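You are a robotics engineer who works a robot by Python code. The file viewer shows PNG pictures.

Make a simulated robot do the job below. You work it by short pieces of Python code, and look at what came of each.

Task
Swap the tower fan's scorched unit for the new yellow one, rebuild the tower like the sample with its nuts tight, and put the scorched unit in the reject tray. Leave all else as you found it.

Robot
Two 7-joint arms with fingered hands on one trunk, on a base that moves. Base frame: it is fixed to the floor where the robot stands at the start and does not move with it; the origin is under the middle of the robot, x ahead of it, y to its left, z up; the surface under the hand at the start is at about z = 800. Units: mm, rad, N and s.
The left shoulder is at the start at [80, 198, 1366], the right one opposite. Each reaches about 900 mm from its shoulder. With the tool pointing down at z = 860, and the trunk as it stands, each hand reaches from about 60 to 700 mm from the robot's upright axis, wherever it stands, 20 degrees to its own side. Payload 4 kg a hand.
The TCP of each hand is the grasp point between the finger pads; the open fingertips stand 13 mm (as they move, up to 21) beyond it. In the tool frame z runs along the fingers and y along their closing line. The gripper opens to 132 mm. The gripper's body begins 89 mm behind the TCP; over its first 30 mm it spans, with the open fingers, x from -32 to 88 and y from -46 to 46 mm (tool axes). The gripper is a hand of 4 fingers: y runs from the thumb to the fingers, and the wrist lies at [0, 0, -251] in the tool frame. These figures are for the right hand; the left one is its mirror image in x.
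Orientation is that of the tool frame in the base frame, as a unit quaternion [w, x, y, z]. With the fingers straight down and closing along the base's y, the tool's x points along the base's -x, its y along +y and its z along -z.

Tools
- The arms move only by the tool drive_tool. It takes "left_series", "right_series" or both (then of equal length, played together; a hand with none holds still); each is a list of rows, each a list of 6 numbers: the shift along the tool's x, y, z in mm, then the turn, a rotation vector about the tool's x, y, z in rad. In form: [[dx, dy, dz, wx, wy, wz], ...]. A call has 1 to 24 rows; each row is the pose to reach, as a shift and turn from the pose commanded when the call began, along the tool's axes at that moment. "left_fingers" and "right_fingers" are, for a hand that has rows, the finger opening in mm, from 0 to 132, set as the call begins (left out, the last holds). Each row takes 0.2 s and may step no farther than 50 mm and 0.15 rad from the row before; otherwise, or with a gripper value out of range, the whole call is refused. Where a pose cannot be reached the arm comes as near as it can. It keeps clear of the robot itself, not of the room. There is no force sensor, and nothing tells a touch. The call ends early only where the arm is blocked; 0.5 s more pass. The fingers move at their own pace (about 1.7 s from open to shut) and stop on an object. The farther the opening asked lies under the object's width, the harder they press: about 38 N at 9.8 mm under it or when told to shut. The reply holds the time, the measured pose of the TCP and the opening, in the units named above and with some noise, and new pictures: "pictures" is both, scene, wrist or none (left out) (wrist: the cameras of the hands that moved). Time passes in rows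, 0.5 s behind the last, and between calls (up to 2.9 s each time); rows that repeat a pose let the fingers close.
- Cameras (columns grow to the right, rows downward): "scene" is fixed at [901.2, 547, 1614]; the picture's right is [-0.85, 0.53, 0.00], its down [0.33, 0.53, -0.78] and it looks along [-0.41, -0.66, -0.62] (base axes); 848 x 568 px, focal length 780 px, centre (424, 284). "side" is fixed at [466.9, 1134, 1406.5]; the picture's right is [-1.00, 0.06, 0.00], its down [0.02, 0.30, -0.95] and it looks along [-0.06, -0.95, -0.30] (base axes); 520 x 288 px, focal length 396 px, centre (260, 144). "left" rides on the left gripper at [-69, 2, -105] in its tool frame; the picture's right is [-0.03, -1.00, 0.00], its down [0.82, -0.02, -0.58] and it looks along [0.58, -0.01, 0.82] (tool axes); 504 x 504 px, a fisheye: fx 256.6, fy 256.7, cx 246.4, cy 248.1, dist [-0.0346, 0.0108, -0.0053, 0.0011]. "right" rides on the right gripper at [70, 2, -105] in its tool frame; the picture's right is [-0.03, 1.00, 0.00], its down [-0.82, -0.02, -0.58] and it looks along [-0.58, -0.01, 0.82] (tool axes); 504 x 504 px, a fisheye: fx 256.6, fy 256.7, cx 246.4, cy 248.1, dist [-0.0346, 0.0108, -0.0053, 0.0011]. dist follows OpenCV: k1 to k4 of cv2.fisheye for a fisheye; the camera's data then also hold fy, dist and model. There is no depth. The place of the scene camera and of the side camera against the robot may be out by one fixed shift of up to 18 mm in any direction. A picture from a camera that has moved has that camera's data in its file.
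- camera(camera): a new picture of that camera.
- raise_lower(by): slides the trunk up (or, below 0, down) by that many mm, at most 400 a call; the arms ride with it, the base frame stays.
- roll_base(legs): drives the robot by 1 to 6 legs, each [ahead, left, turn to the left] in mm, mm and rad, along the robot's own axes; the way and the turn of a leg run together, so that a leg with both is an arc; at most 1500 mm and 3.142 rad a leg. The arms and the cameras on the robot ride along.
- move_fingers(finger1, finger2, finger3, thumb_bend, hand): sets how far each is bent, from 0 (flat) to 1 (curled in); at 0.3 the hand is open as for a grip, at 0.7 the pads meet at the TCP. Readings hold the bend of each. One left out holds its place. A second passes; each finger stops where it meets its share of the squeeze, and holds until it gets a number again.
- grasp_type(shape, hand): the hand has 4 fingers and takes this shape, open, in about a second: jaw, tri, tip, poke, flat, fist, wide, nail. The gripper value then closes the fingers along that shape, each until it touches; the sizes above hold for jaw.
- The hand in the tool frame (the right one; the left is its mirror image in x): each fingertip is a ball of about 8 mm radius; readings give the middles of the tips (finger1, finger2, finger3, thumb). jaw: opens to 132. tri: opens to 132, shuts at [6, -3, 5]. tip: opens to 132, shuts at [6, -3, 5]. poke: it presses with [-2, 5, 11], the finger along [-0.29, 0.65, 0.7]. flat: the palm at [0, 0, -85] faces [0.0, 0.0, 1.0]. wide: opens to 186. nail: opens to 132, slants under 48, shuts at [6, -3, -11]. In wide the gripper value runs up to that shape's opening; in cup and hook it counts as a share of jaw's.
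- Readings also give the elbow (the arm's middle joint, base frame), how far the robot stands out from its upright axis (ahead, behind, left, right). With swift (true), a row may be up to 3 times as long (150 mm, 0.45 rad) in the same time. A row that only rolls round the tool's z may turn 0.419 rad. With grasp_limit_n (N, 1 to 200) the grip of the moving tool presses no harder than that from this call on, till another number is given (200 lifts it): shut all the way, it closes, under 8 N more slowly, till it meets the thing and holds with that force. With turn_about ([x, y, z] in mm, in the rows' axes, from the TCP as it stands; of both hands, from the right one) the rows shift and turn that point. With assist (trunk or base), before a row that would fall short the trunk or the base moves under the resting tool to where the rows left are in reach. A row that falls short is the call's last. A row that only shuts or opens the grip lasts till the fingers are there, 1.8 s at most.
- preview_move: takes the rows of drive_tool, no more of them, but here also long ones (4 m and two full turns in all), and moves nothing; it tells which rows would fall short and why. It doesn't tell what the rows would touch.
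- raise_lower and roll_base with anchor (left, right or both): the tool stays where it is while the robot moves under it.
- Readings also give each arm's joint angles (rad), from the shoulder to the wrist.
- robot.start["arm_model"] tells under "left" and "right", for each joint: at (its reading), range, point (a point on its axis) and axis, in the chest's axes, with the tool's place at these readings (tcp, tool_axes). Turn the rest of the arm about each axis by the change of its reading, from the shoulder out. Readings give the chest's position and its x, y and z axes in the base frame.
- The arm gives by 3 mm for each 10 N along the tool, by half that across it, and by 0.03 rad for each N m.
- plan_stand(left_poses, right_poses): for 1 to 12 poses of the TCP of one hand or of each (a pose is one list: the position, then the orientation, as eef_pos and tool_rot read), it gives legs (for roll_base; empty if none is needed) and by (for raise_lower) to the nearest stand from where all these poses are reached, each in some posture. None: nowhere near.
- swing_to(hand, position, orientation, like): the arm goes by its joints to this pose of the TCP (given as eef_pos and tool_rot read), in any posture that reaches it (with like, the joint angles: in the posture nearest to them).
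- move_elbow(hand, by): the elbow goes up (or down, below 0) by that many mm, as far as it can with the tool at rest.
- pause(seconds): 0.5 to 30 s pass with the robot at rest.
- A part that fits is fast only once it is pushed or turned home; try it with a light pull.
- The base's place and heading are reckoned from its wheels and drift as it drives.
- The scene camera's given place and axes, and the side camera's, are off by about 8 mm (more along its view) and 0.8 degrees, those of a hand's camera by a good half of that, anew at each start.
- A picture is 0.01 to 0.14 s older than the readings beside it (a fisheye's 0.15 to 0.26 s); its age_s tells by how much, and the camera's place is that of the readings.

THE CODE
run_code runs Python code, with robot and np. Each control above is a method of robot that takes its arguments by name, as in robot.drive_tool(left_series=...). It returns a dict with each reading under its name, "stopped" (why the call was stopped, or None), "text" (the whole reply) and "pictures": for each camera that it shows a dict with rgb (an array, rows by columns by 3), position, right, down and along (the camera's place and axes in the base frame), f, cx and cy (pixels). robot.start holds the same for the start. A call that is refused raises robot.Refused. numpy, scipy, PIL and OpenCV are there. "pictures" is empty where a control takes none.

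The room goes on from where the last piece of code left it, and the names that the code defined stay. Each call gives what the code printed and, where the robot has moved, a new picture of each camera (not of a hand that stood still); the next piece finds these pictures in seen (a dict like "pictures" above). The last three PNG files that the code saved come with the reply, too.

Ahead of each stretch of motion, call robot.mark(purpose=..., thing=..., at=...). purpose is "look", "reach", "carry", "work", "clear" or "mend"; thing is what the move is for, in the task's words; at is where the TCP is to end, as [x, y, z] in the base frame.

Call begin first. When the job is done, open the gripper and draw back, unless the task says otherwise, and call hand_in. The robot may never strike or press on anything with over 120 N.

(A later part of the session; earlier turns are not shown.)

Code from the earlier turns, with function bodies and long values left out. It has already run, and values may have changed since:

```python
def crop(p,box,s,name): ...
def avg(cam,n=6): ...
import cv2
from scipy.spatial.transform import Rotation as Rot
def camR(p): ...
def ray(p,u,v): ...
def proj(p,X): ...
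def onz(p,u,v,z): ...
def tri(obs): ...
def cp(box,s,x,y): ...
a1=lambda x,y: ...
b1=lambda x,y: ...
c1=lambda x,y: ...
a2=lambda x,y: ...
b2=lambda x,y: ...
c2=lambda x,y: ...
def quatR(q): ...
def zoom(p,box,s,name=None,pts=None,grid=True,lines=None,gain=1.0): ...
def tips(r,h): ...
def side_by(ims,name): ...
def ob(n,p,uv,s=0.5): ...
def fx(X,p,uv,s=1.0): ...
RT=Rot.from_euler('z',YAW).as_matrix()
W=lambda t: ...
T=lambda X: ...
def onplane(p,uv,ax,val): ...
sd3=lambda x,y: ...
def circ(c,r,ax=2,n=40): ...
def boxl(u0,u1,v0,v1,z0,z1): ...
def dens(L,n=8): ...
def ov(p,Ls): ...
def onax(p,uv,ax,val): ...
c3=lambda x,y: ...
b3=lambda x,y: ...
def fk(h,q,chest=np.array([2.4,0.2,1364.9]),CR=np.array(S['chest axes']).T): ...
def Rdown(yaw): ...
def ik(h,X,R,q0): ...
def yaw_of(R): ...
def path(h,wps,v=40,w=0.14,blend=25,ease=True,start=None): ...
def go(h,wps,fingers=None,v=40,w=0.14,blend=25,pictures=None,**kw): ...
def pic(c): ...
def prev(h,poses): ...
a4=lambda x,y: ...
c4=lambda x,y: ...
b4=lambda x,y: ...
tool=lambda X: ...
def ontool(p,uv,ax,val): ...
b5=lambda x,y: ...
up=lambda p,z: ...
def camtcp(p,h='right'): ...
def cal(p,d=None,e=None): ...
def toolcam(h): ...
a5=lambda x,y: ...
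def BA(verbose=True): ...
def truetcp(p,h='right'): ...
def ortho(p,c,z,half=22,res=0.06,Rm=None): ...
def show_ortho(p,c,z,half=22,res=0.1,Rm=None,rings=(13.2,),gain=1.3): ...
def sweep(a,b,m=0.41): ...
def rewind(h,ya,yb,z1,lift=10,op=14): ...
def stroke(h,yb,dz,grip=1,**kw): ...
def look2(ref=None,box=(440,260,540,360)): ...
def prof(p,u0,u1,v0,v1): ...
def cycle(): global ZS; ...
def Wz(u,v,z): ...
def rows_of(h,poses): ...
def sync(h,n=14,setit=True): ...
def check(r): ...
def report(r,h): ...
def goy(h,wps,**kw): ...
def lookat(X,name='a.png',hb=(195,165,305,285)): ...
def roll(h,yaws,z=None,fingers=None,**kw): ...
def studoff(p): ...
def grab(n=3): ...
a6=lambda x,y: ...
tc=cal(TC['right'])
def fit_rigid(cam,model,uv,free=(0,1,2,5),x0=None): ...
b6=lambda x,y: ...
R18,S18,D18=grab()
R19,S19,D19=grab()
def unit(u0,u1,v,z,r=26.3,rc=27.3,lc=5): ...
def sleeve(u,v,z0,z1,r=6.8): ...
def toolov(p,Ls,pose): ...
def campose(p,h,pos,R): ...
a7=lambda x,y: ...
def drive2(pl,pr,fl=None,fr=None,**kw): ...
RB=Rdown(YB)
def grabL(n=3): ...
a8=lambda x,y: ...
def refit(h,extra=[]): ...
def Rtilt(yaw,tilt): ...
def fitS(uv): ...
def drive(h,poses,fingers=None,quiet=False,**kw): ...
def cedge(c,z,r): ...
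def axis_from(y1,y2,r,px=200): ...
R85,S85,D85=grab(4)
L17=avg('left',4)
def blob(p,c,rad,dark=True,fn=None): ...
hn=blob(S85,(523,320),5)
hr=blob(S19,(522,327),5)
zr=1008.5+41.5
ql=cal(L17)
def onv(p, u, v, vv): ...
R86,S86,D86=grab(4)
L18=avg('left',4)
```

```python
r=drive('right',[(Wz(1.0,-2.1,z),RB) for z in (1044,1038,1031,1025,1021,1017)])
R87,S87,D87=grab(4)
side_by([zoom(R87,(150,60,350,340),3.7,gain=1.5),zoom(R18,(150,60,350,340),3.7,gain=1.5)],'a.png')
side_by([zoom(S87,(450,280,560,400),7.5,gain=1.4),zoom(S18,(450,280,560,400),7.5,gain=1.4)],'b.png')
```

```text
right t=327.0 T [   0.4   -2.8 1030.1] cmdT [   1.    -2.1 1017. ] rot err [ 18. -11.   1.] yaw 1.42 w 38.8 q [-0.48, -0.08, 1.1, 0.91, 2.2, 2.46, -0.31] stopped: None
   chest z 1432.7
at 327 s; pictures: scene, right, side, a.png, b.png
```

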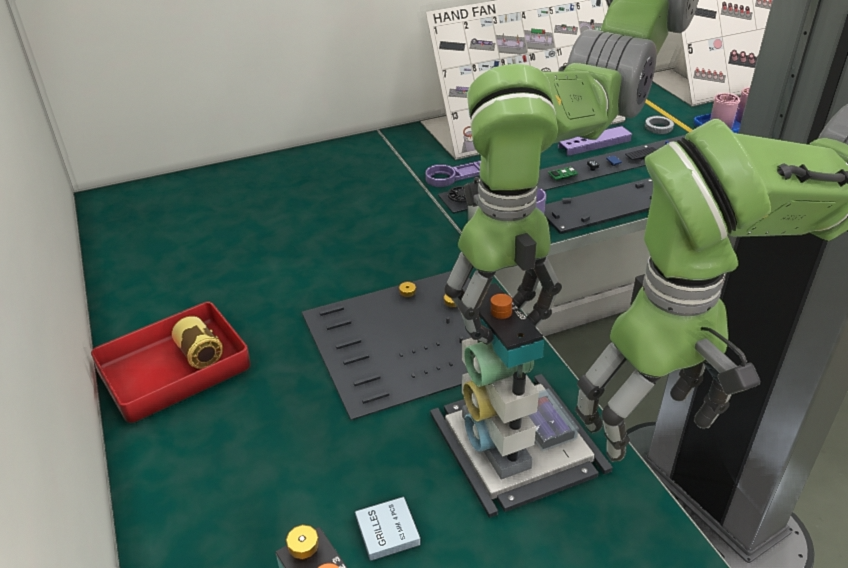

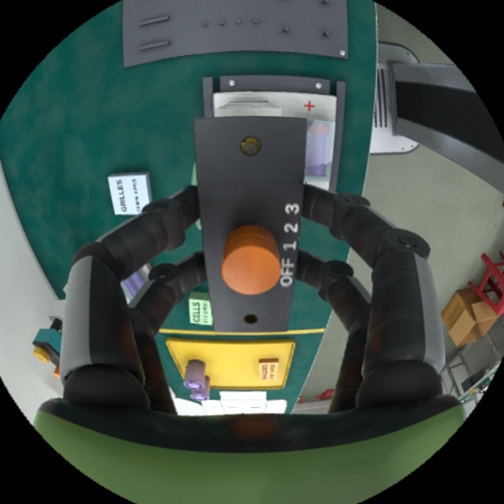

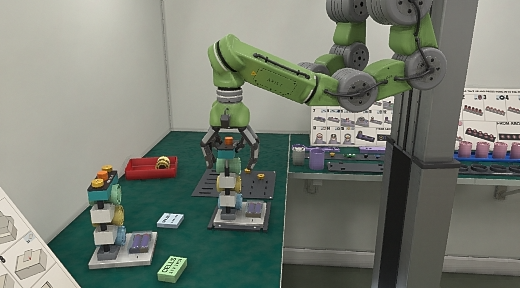

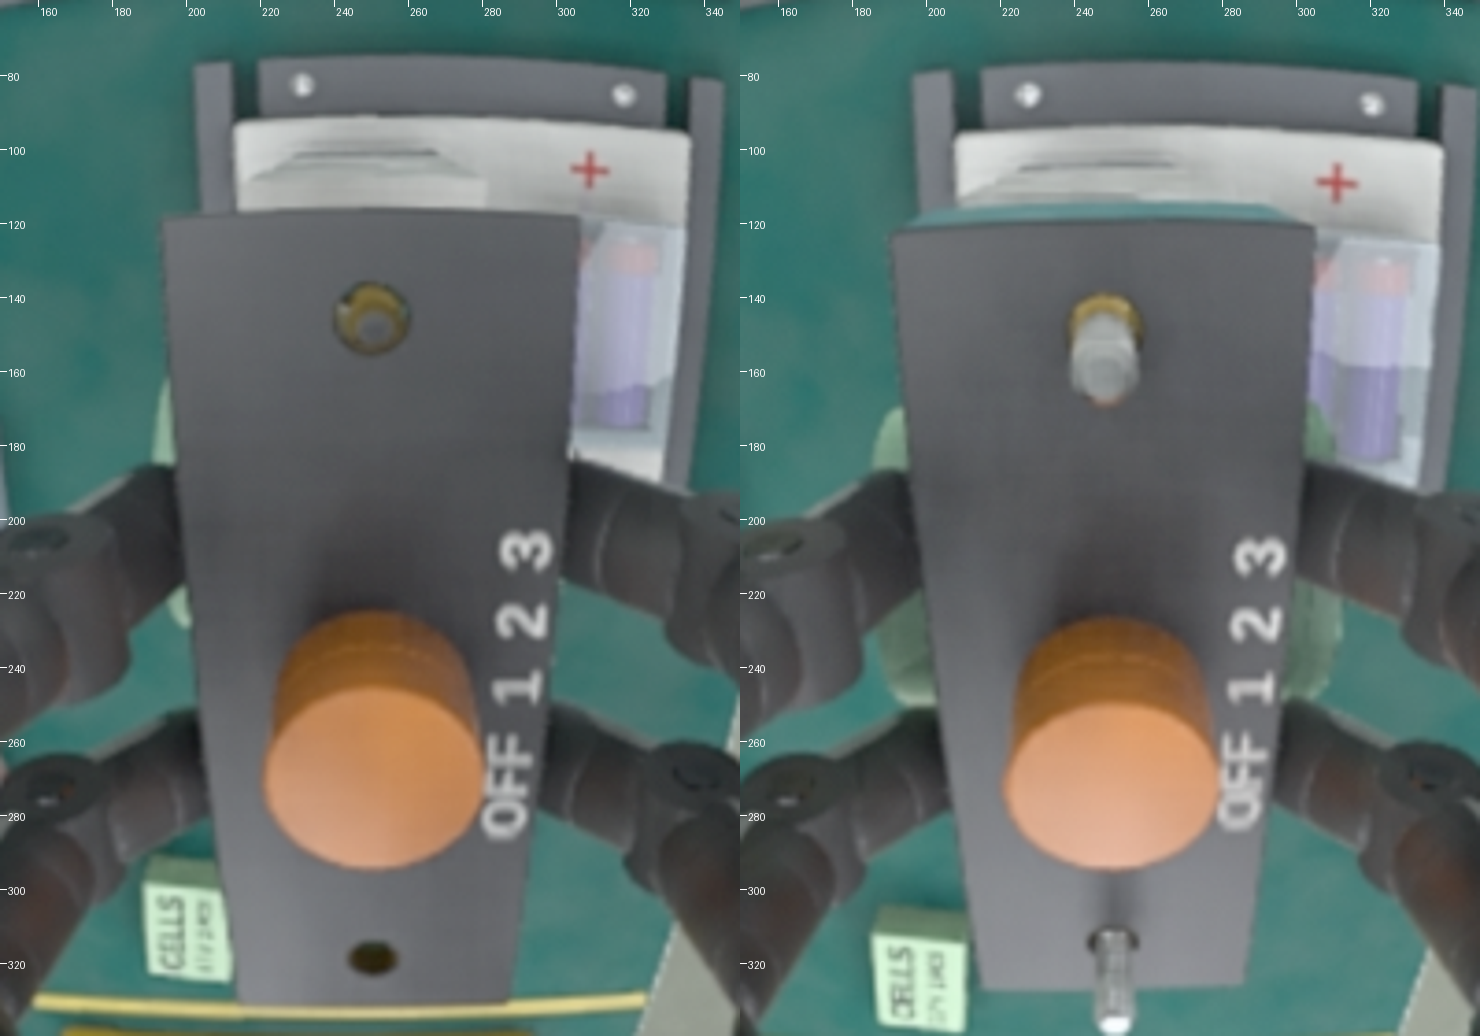

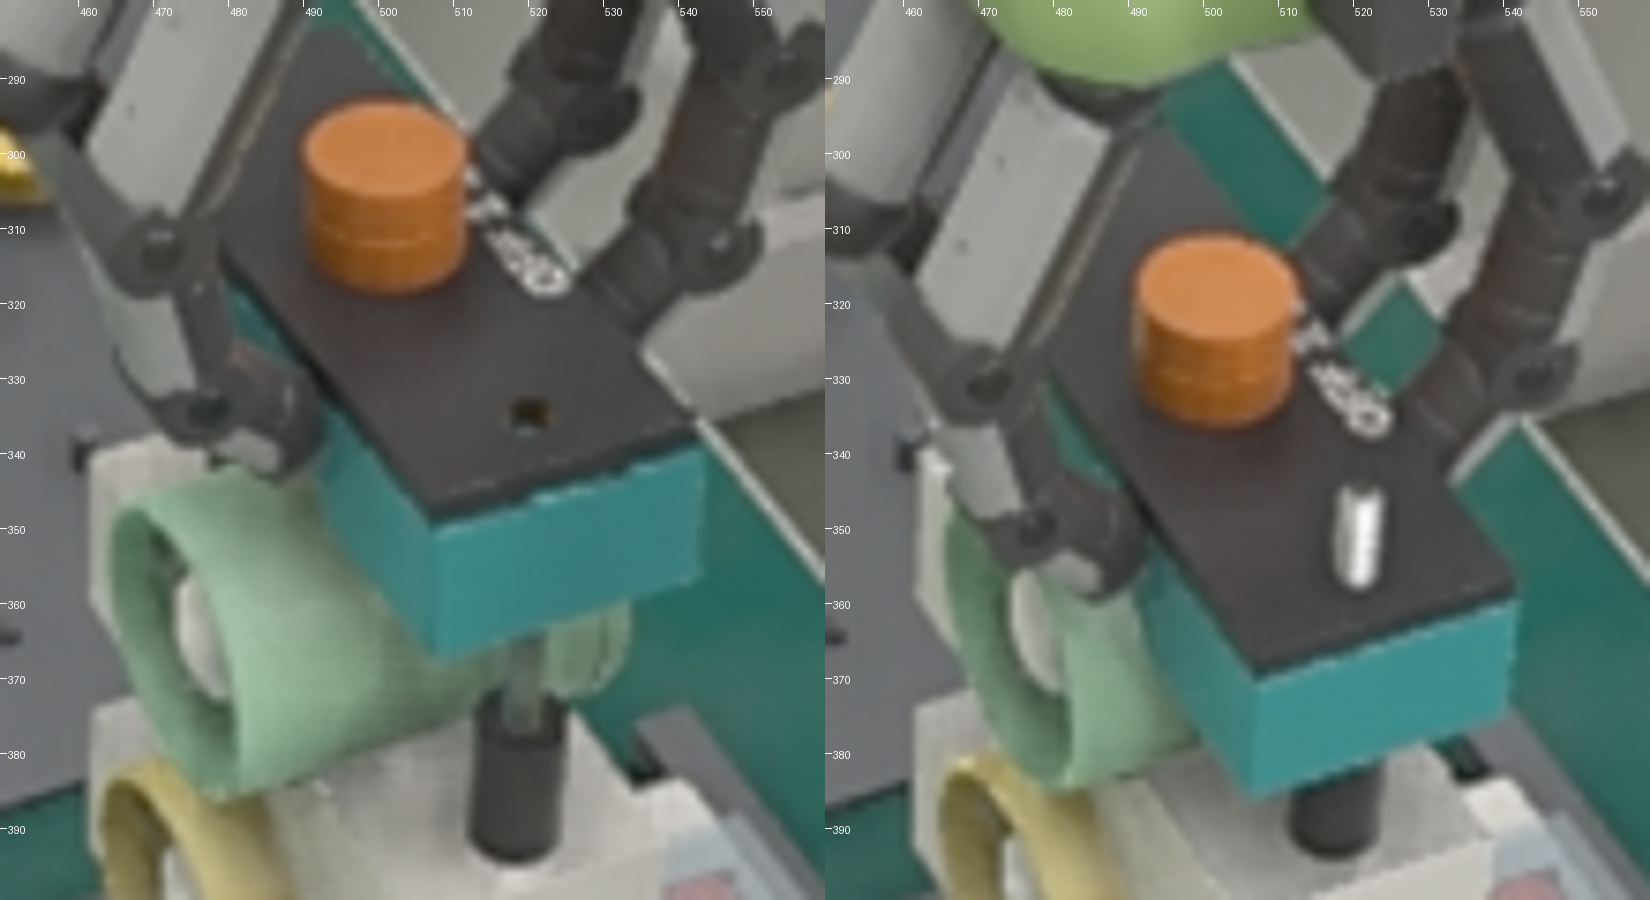

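```python
robot.mark(purpose='mend',thing='top bar',at=Wz(1,-2.1,1032).tolist())
r=drive('right',[(Wz(1.0,-2.1,z),RB) for z in (1025,1031.5)])
R88,S88,D88=grab(4); L19=avg('left',4); L19['cam']='left'
side_by([zoom(R88,(180,105,320,170),6,gain=1.6),zoom(R87,(180,105,320,170),6,gain=1.6)],'a.png')
side_by([zoom(R88,(195,240,305,340),7.5,gain=1.6),zoom(R87,(195,240,305,340),7.5,gain=1.6)],'b.png')
side_by([zoom(S88,(450,275,560,400),7,gain=1.4),zoom(L19,(235,305,320,400),9,gain=1.4)],'c.png')
print(r['right_fingertips'])
```

```text
right t=327.9 T [   0.8   -2.  1032.4] cmdT [   1.    -2.1 1031.5] rot err [ 8. -1.  1.] yaw 1.42 w 38.7 q [-0.49, -0.09, 1.12, 0.9, 2.17, 2.49, -0.33] stopped: None
   chest z 1432.7
[[18.0, 26.9, 4.7], [-17.6, 26.2, 3.9], [-18.1, -26.1, 4.9], [18.6, -26.3, 4.8]]
at 328 s; pictures: scene, right, side, a.png, b.png, c.png
```

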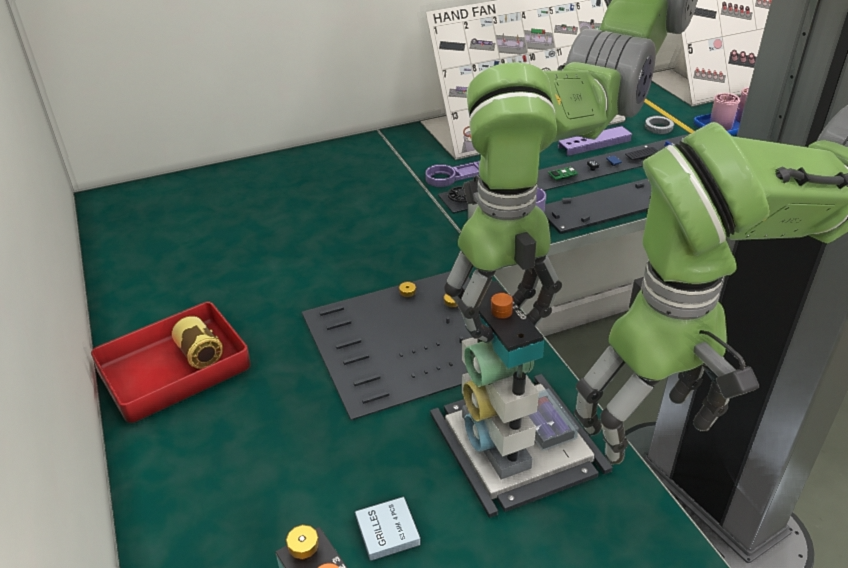

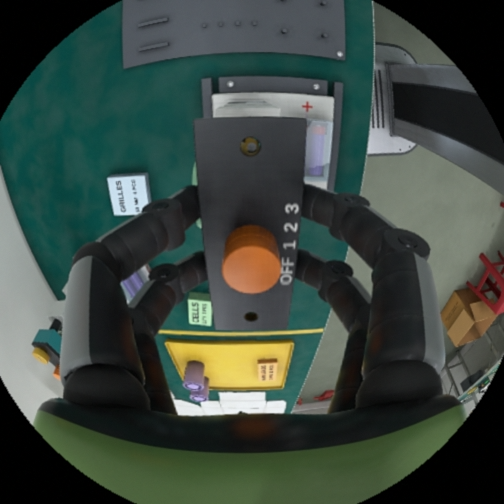

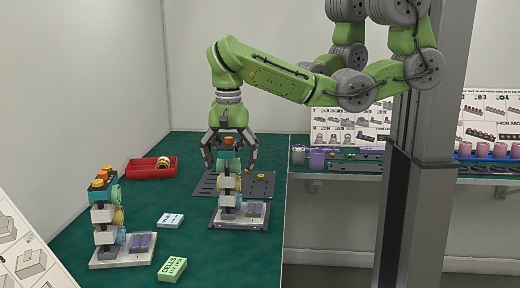

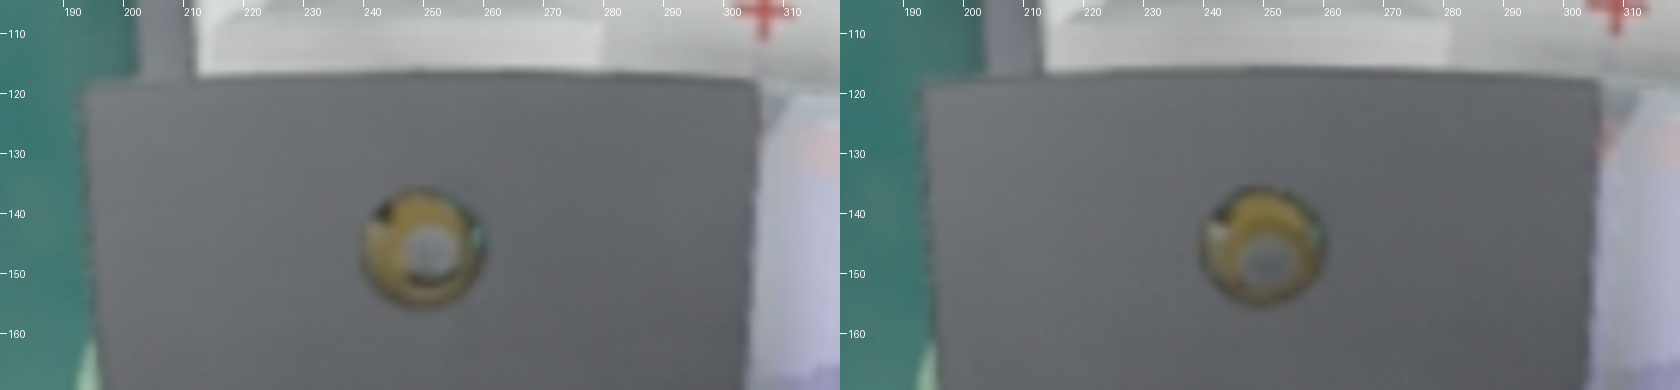

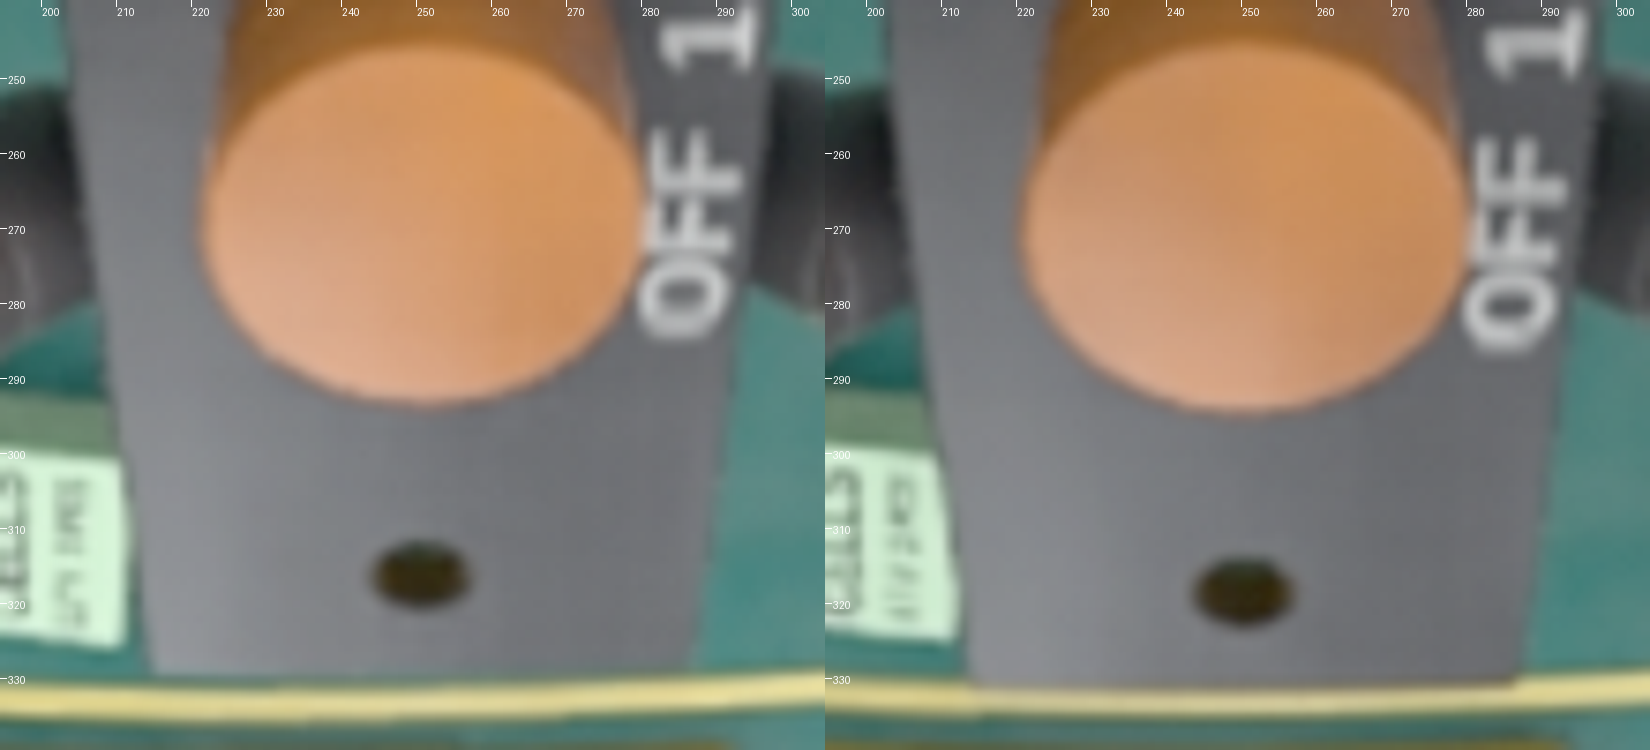

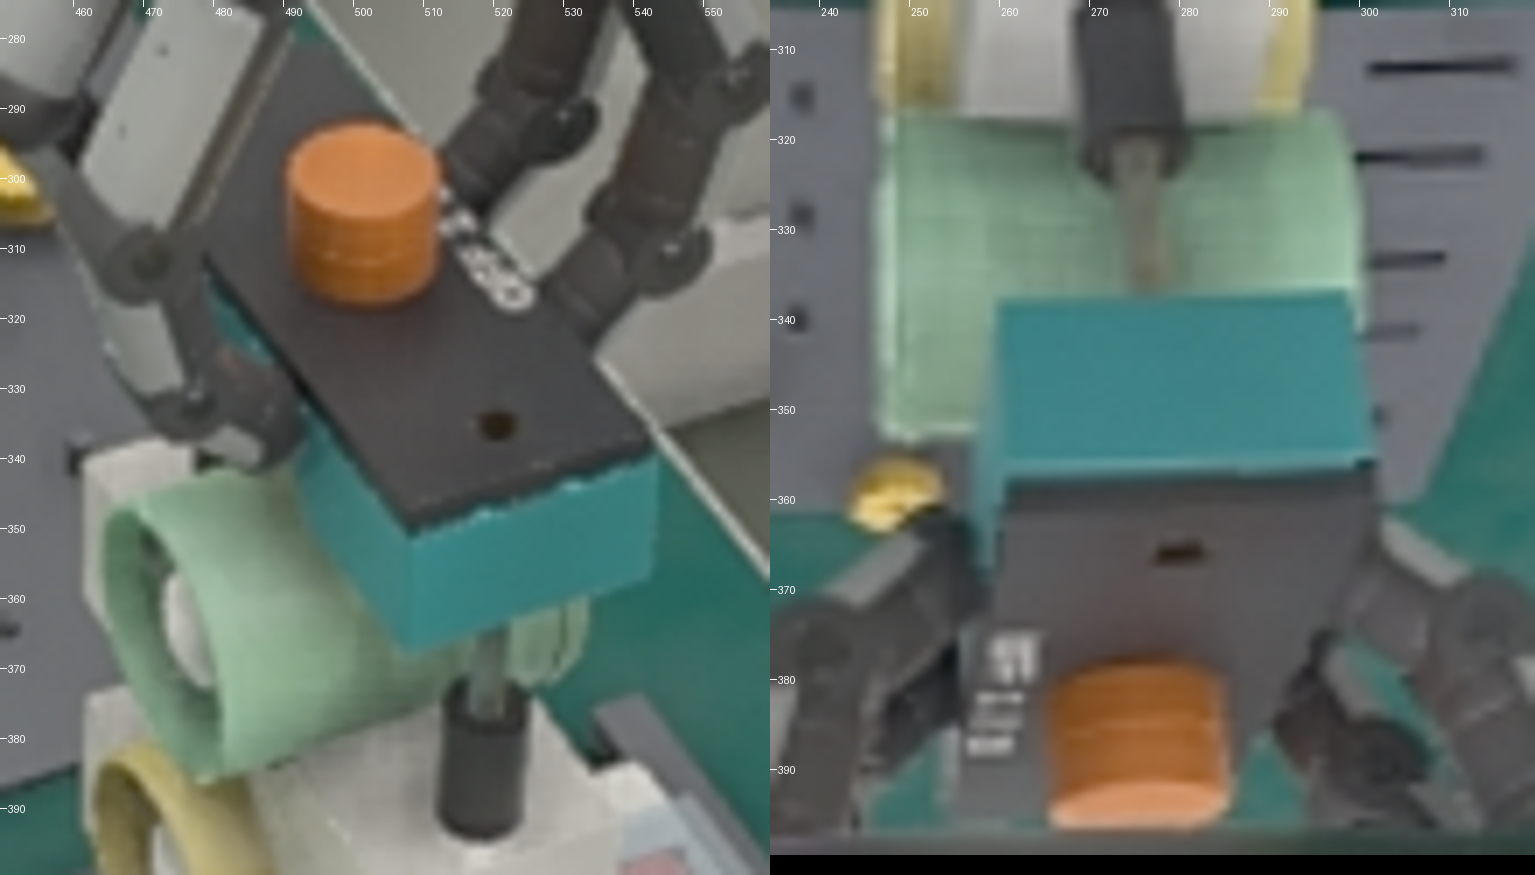

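```python
ref=dict(nl=(191,122.3),nr=(305.3,120.7),nh=(248.5,149.2),fh=(250.3,314.4),fl=(214.6,326.8),fr=(285.6,326),bt=(250.3,249.6),bb=(250.3,294.6))
zt=-7.9
Mb={k:onz(tc,*v,zt if k[0]!='b' else zt-20) for k,v in ref.items()}
print({k:v.round(1).tolist() for k,v in Mb.items()})
obs={'R85':dict(nl=(193.6,119.6),nr=(308.3,120.3),nh=(250.8,147.5),fh=(249.4,313.4),fl=(213.6,324.8),fr=(285,324.6),bt=(250.6,247.6),bb=(250.6,293.8)),
'R87':dict(nl=(193.6,118.6),nr=(306.6,117.6),nh=(250.2,145.6),fh=(250.4,318.5),fl=(213.6,331.2),fr=(287.3,331),bt=(250.3,245.3),bb=(250.3,294.6)),
'R88':dict(nl=(193.3,118.6),nr=(306.3,117.8),nh=(250,145.8),fh=(250.6,316.2),fl=(214.6,329.4),fr=(286.6,329.2),bt=(250.8,245.6),bb=(250.8,293.6))}
c0=(Mb['nh']+Mb['fh'])/2
for n,o in obs.items():
    x,res=fit_rigid(tc,[Mb[k]-c0 for k in o],[o[k] for k in o],free=(0,1,2,3,4,5),x0=[*c0,0,0,0]); print(n,(x[:3]-c0).round(2),(x[3:]*1000).round(0),np.abs(res).max())
```

```text
{'nl': [56.8, -20.4, -7.9], 'nr': [56.8, 21.8, -7.9], 'nh': [45.1, 0.6, -7.9], 'fh': [-45.8, 0.3, -7.9], 'fl': [-57.4, -21.4, -7.9], 'fr': [-57.9, 21.7, -7.9], 'bt': [13.2, 0.5, -27.9], 'bb': [-9.7, 0.3, -27.9]}
R85 [0.7 0.2 0.2] [-7.  6. 14.] 0.6
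R87 [ 1.3  0.4 -1.7] [-18. -55.   5.] 0.5
R88 [ 1.2  0.4 -0.9] [-11. -39.   3.] 0.3
at 328 s; pictures: none, as the robot has not moved
```

```python
ql=cal(L19); print('rod',onv(ql,275.9,330,43.7),'bar',onv(ql,259.7,337.7,56),onv(ql,298.7,336.3,56))
Uax=RT[:,0]; Vax=RT[:,1]; print(Uax)
def Rlev(a,b=0): return Rot.from_rotvec(Uax*a+Vax*b).as_matrix()@RB
Rl=Rlev(-0.036,-0.008)
r=drive('right',[(Wz(0.6,-2.2,1034),Rlev(-0.018,-0.004)),(Wz(0.2,-2.4,1035),Rl)])
R89,S89,D89=grab(4); L20=avg('left',4); L20['cam']='left'
side_by([zoom(R89,(180,105,320,170),6,gain=1.6),zoom(R86,(180,105,320,170),6,gain=1.6)],'a.png')
side_by([zoom(R89,(195,240,305,340),7.5,gain=1.6)],'b.png')
side_by([zoom(S89,(450,275,560,400),7,gain=1.4),zoom(L20,(235,305,320,400),9,gain=1.4)],'c.png')
print(r['right_fingertips'])
```

```text
rod [ -1.8  43.7 988.2] bar [ -22.7   56.  1007.9] [  21.   56. 1007.]
[ 1.  -0.2 -0. ]
right t=328.7 T [   0.9   -2.1 1034.6] cmdT [   0.2   -2.4 1035. ] rot err [ 5. -1.  3.] yaw 1.42 w 38.7 q [-0.51, -0.08, 1.14, 0.86, 2.12, 2.51, -0.34] stopped: None
   chest z 1433.1
[[18.0, 26.9, 4.7], [-17.6, 26.2, 3.9], [-18.1, -26.1, 4.9], [18.6, -26.3, 4.8]]
at 329 s; pictures: scene, side, a.png, b.png, c.png
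```

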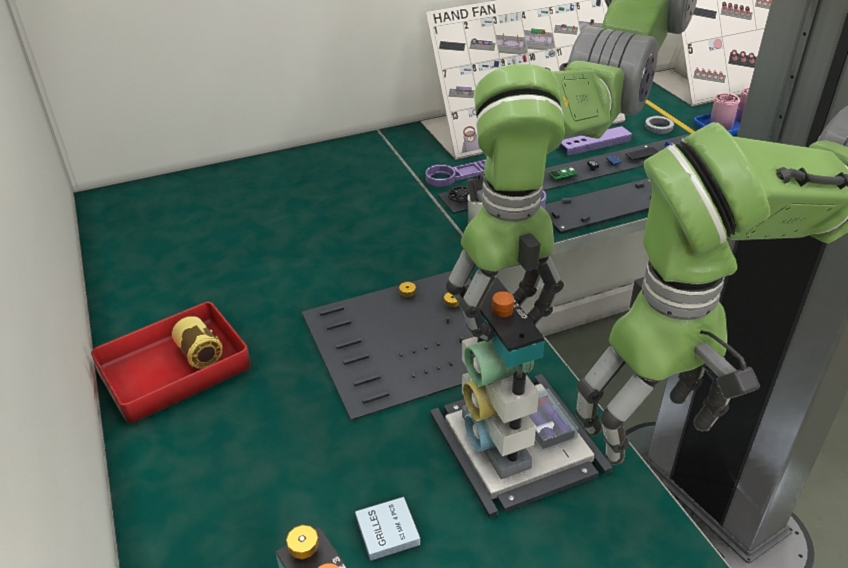

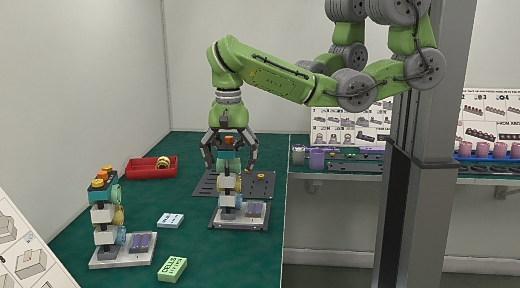

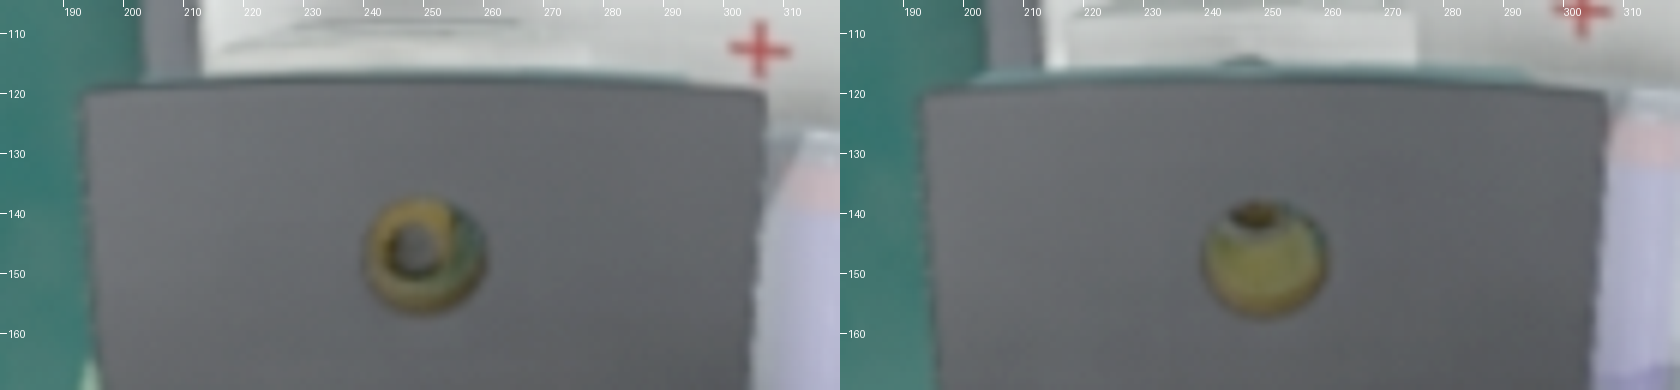

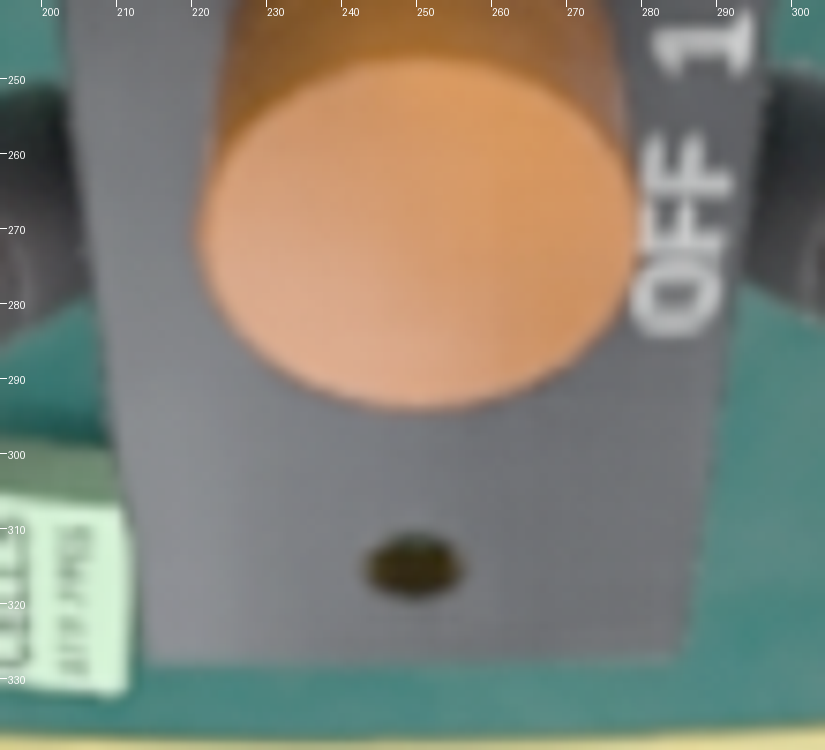

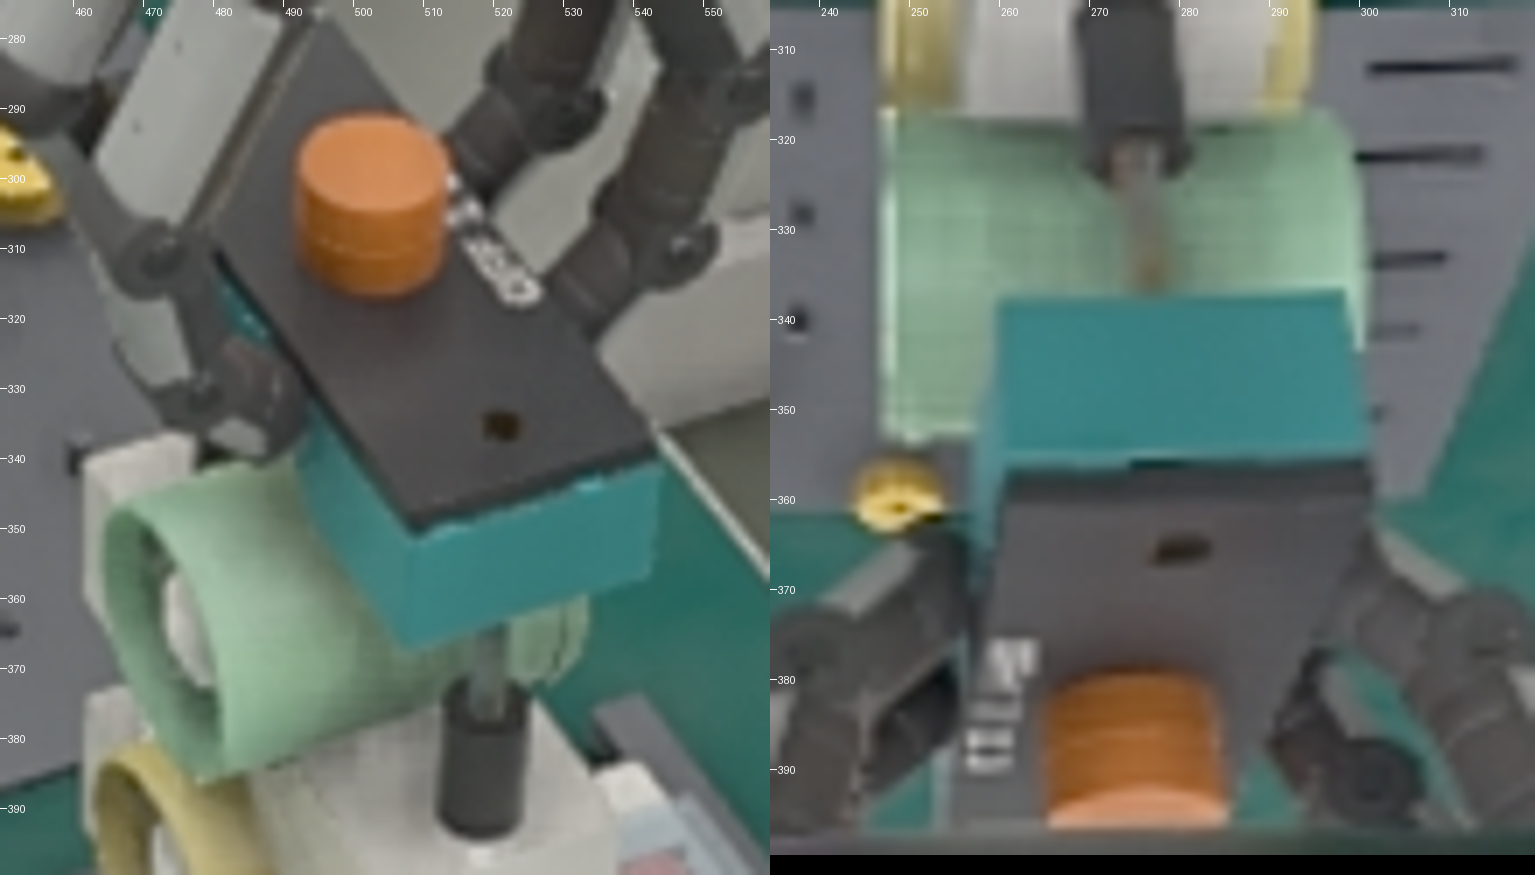

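```python
o=dict(nl=(193.3,119.8),nr=(307.3,120.2),nh=(250.2,147.3),fh=(249.6,315.0),fl=(213.6,328),fr=(285.3,327.6),bt=(250.6,247.2),bb=(250.4,294.2))
x,res=fit_rigid(tc,[Mb[k]-c0 for k in o],[o[k] for k in o],free=(0,1,2,3,4,5),x0=[*c0,0,0,0]); print((x[:3]-c0).round(2),(x[3:]*1000).round(0),np.abs(res).max())
ql=cal(L20); print('rod',onv(ql,276.0,330,43.7),'bar',onv(ql,259.7,337.7,56),onv(ql,298.3,336.5,56))
print('scene hole',[T(onz(cal(S89),*blob(S89,(521,335),5),z)) for z in (1037,1038,1039)])
print('scene seated rod foot',T(onz(cal(S18),520.2,355.8,1008.5)))
```

```text
[ 0.6  0.2 -0.4] [ -5. -19.  11.] 0.4
rod [ -1.5  43.7 988. ] bar [ -22.5   56.  1007.6] [  20.8   56.  1007. ]
scene hole [array([  -2.3,   39.8, 1037. ]), array([  -1.7,   40.8, 1038. ]), array([  -1.1,   41.7, 1039. ])]
scene seated rod foot [  -1.5   42.3 1008.5]
at 329 s; pictures: none, as the robot has not moved
```

```python
Rl=Rot.from_rotvec([0,0,0.006]).as_matrix()@Rlev(-0.022,-0.006)
r=drive('right',[(Wz(u,-2.4,z),Rl) for u,z in ((-0.5,1036),(-0.9,1035),(-0.9,1032.5),(-0.9,1029.5))])
R90,S90,D90=grab(4); L21=avg('left',4); L21['cam']='left'
side_by([zoom(R90,(180,105,320,170),6,gain=1.6),zoom(R86,(180,105,320,170),6,gain=1.6)],'a.png')
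side_by([zoom(R90,(195,240,305,340),7.5,gain=1.6)],'b.png')
side_by([zoom(S90,(450,275,560,400),7,gain=1.4),zoom(L21,(235,305,320,400),9,gain=1.4)],'c.png')
```

```text
right t=329.9 T [  -0.5   -2.2 1028.6] cmdT [  -0.9   -2.4 1029.5] rot err [-2. -3. -5.] yaw 1.41 w 38.7 q [-0.5, -0.08, 1.12, 0.88, 2.14, 2.49, -0.33] stopped: None
   chest z 1433.0
at 330 s; pictures: scene, right, side, a.png, b.png, c.png
```

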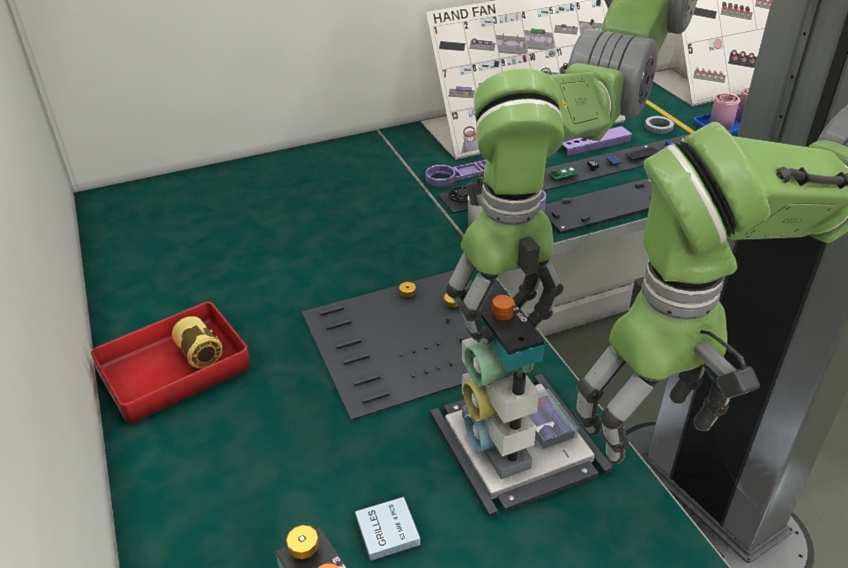

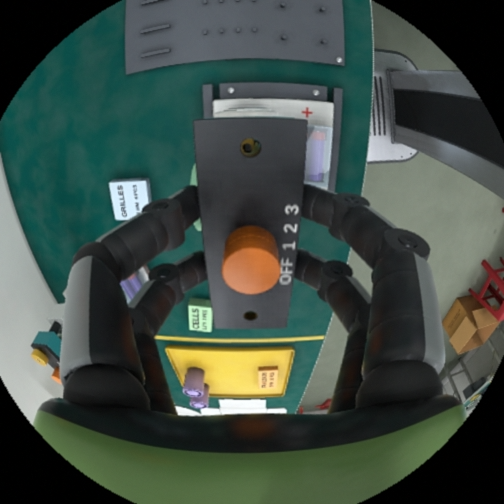

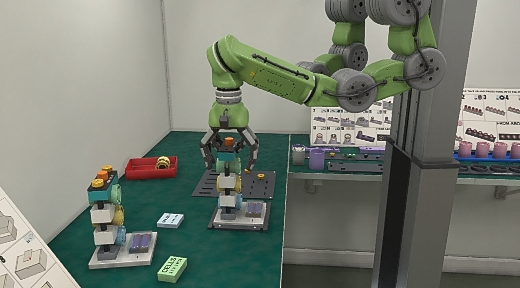

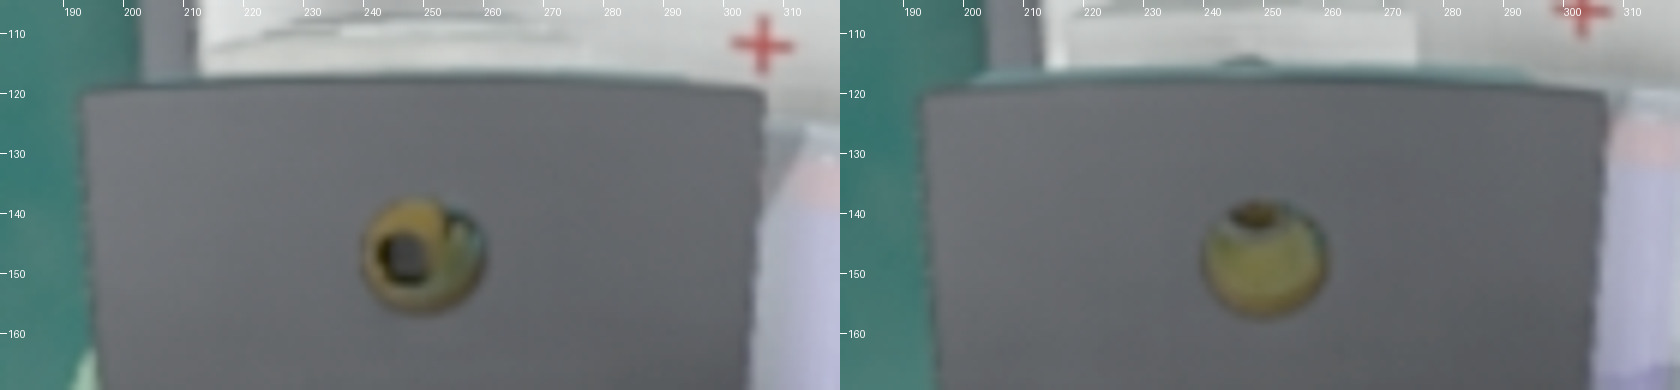

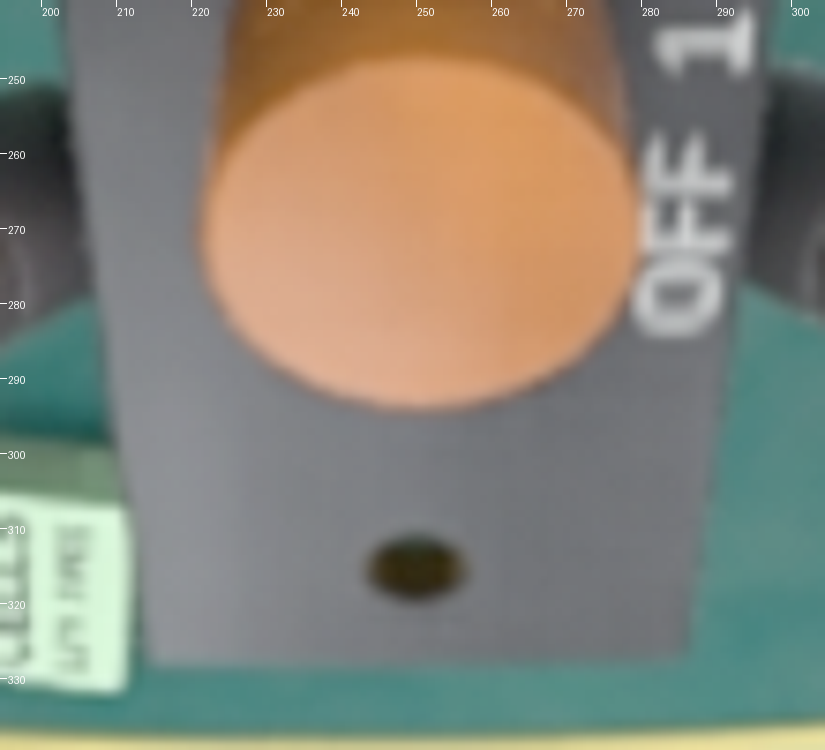

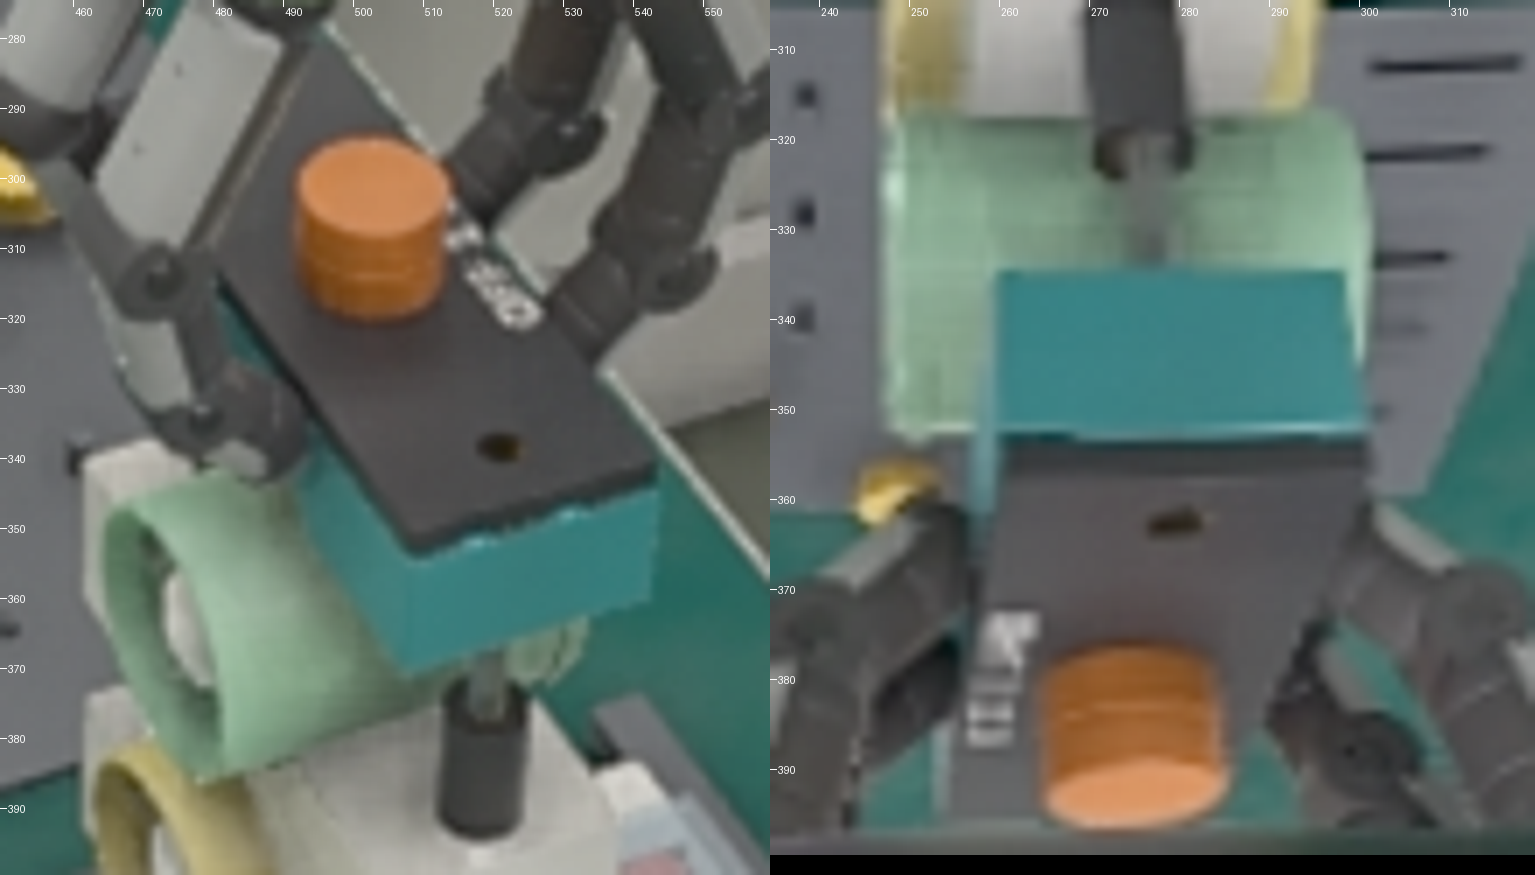

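```python
robot.mark(purpose='carry',thing='top bar',at=Wz(-0.3,-2.4,1005).tolist())
r=drive('right',[(Wz(-0.3,-2.4,z),Rl) for z in (1026,1021,1015,1010,1006.5,1005)])
R91,S91,D91=grab(4); L22=avg('left',4); L22['cam']='left'
side_by([zoom(R91,(150,60,350,340),3.7,gain=1.5),zoom(R18,(150,60,350,340),3.7,gain=1.5)],'a.png')
side_by([zoom(S91,(450,280,560,400),7.5,gain=1.4),zoom(S18,(450,280,560,400),7.5,gain=1.4)],'b.png')
zoom(L22,(235,285,320,390),9,'c.png',gain=1.4)
```

```text
right t=331.4 T [  -1.    -1.8 1005. ] cmdT [  -0.3   -2.4 1005. ] rot err [-2. -3. -5.] yaw 1.41 w 38.7 q [-0.5, -0.07, 1.03, 0.92, 2.2, 2.41, -0.27] stopped: None
   chest z 1433.1
at 331 s; pictures: scene, right, side, a.png, b.png, c.png
```

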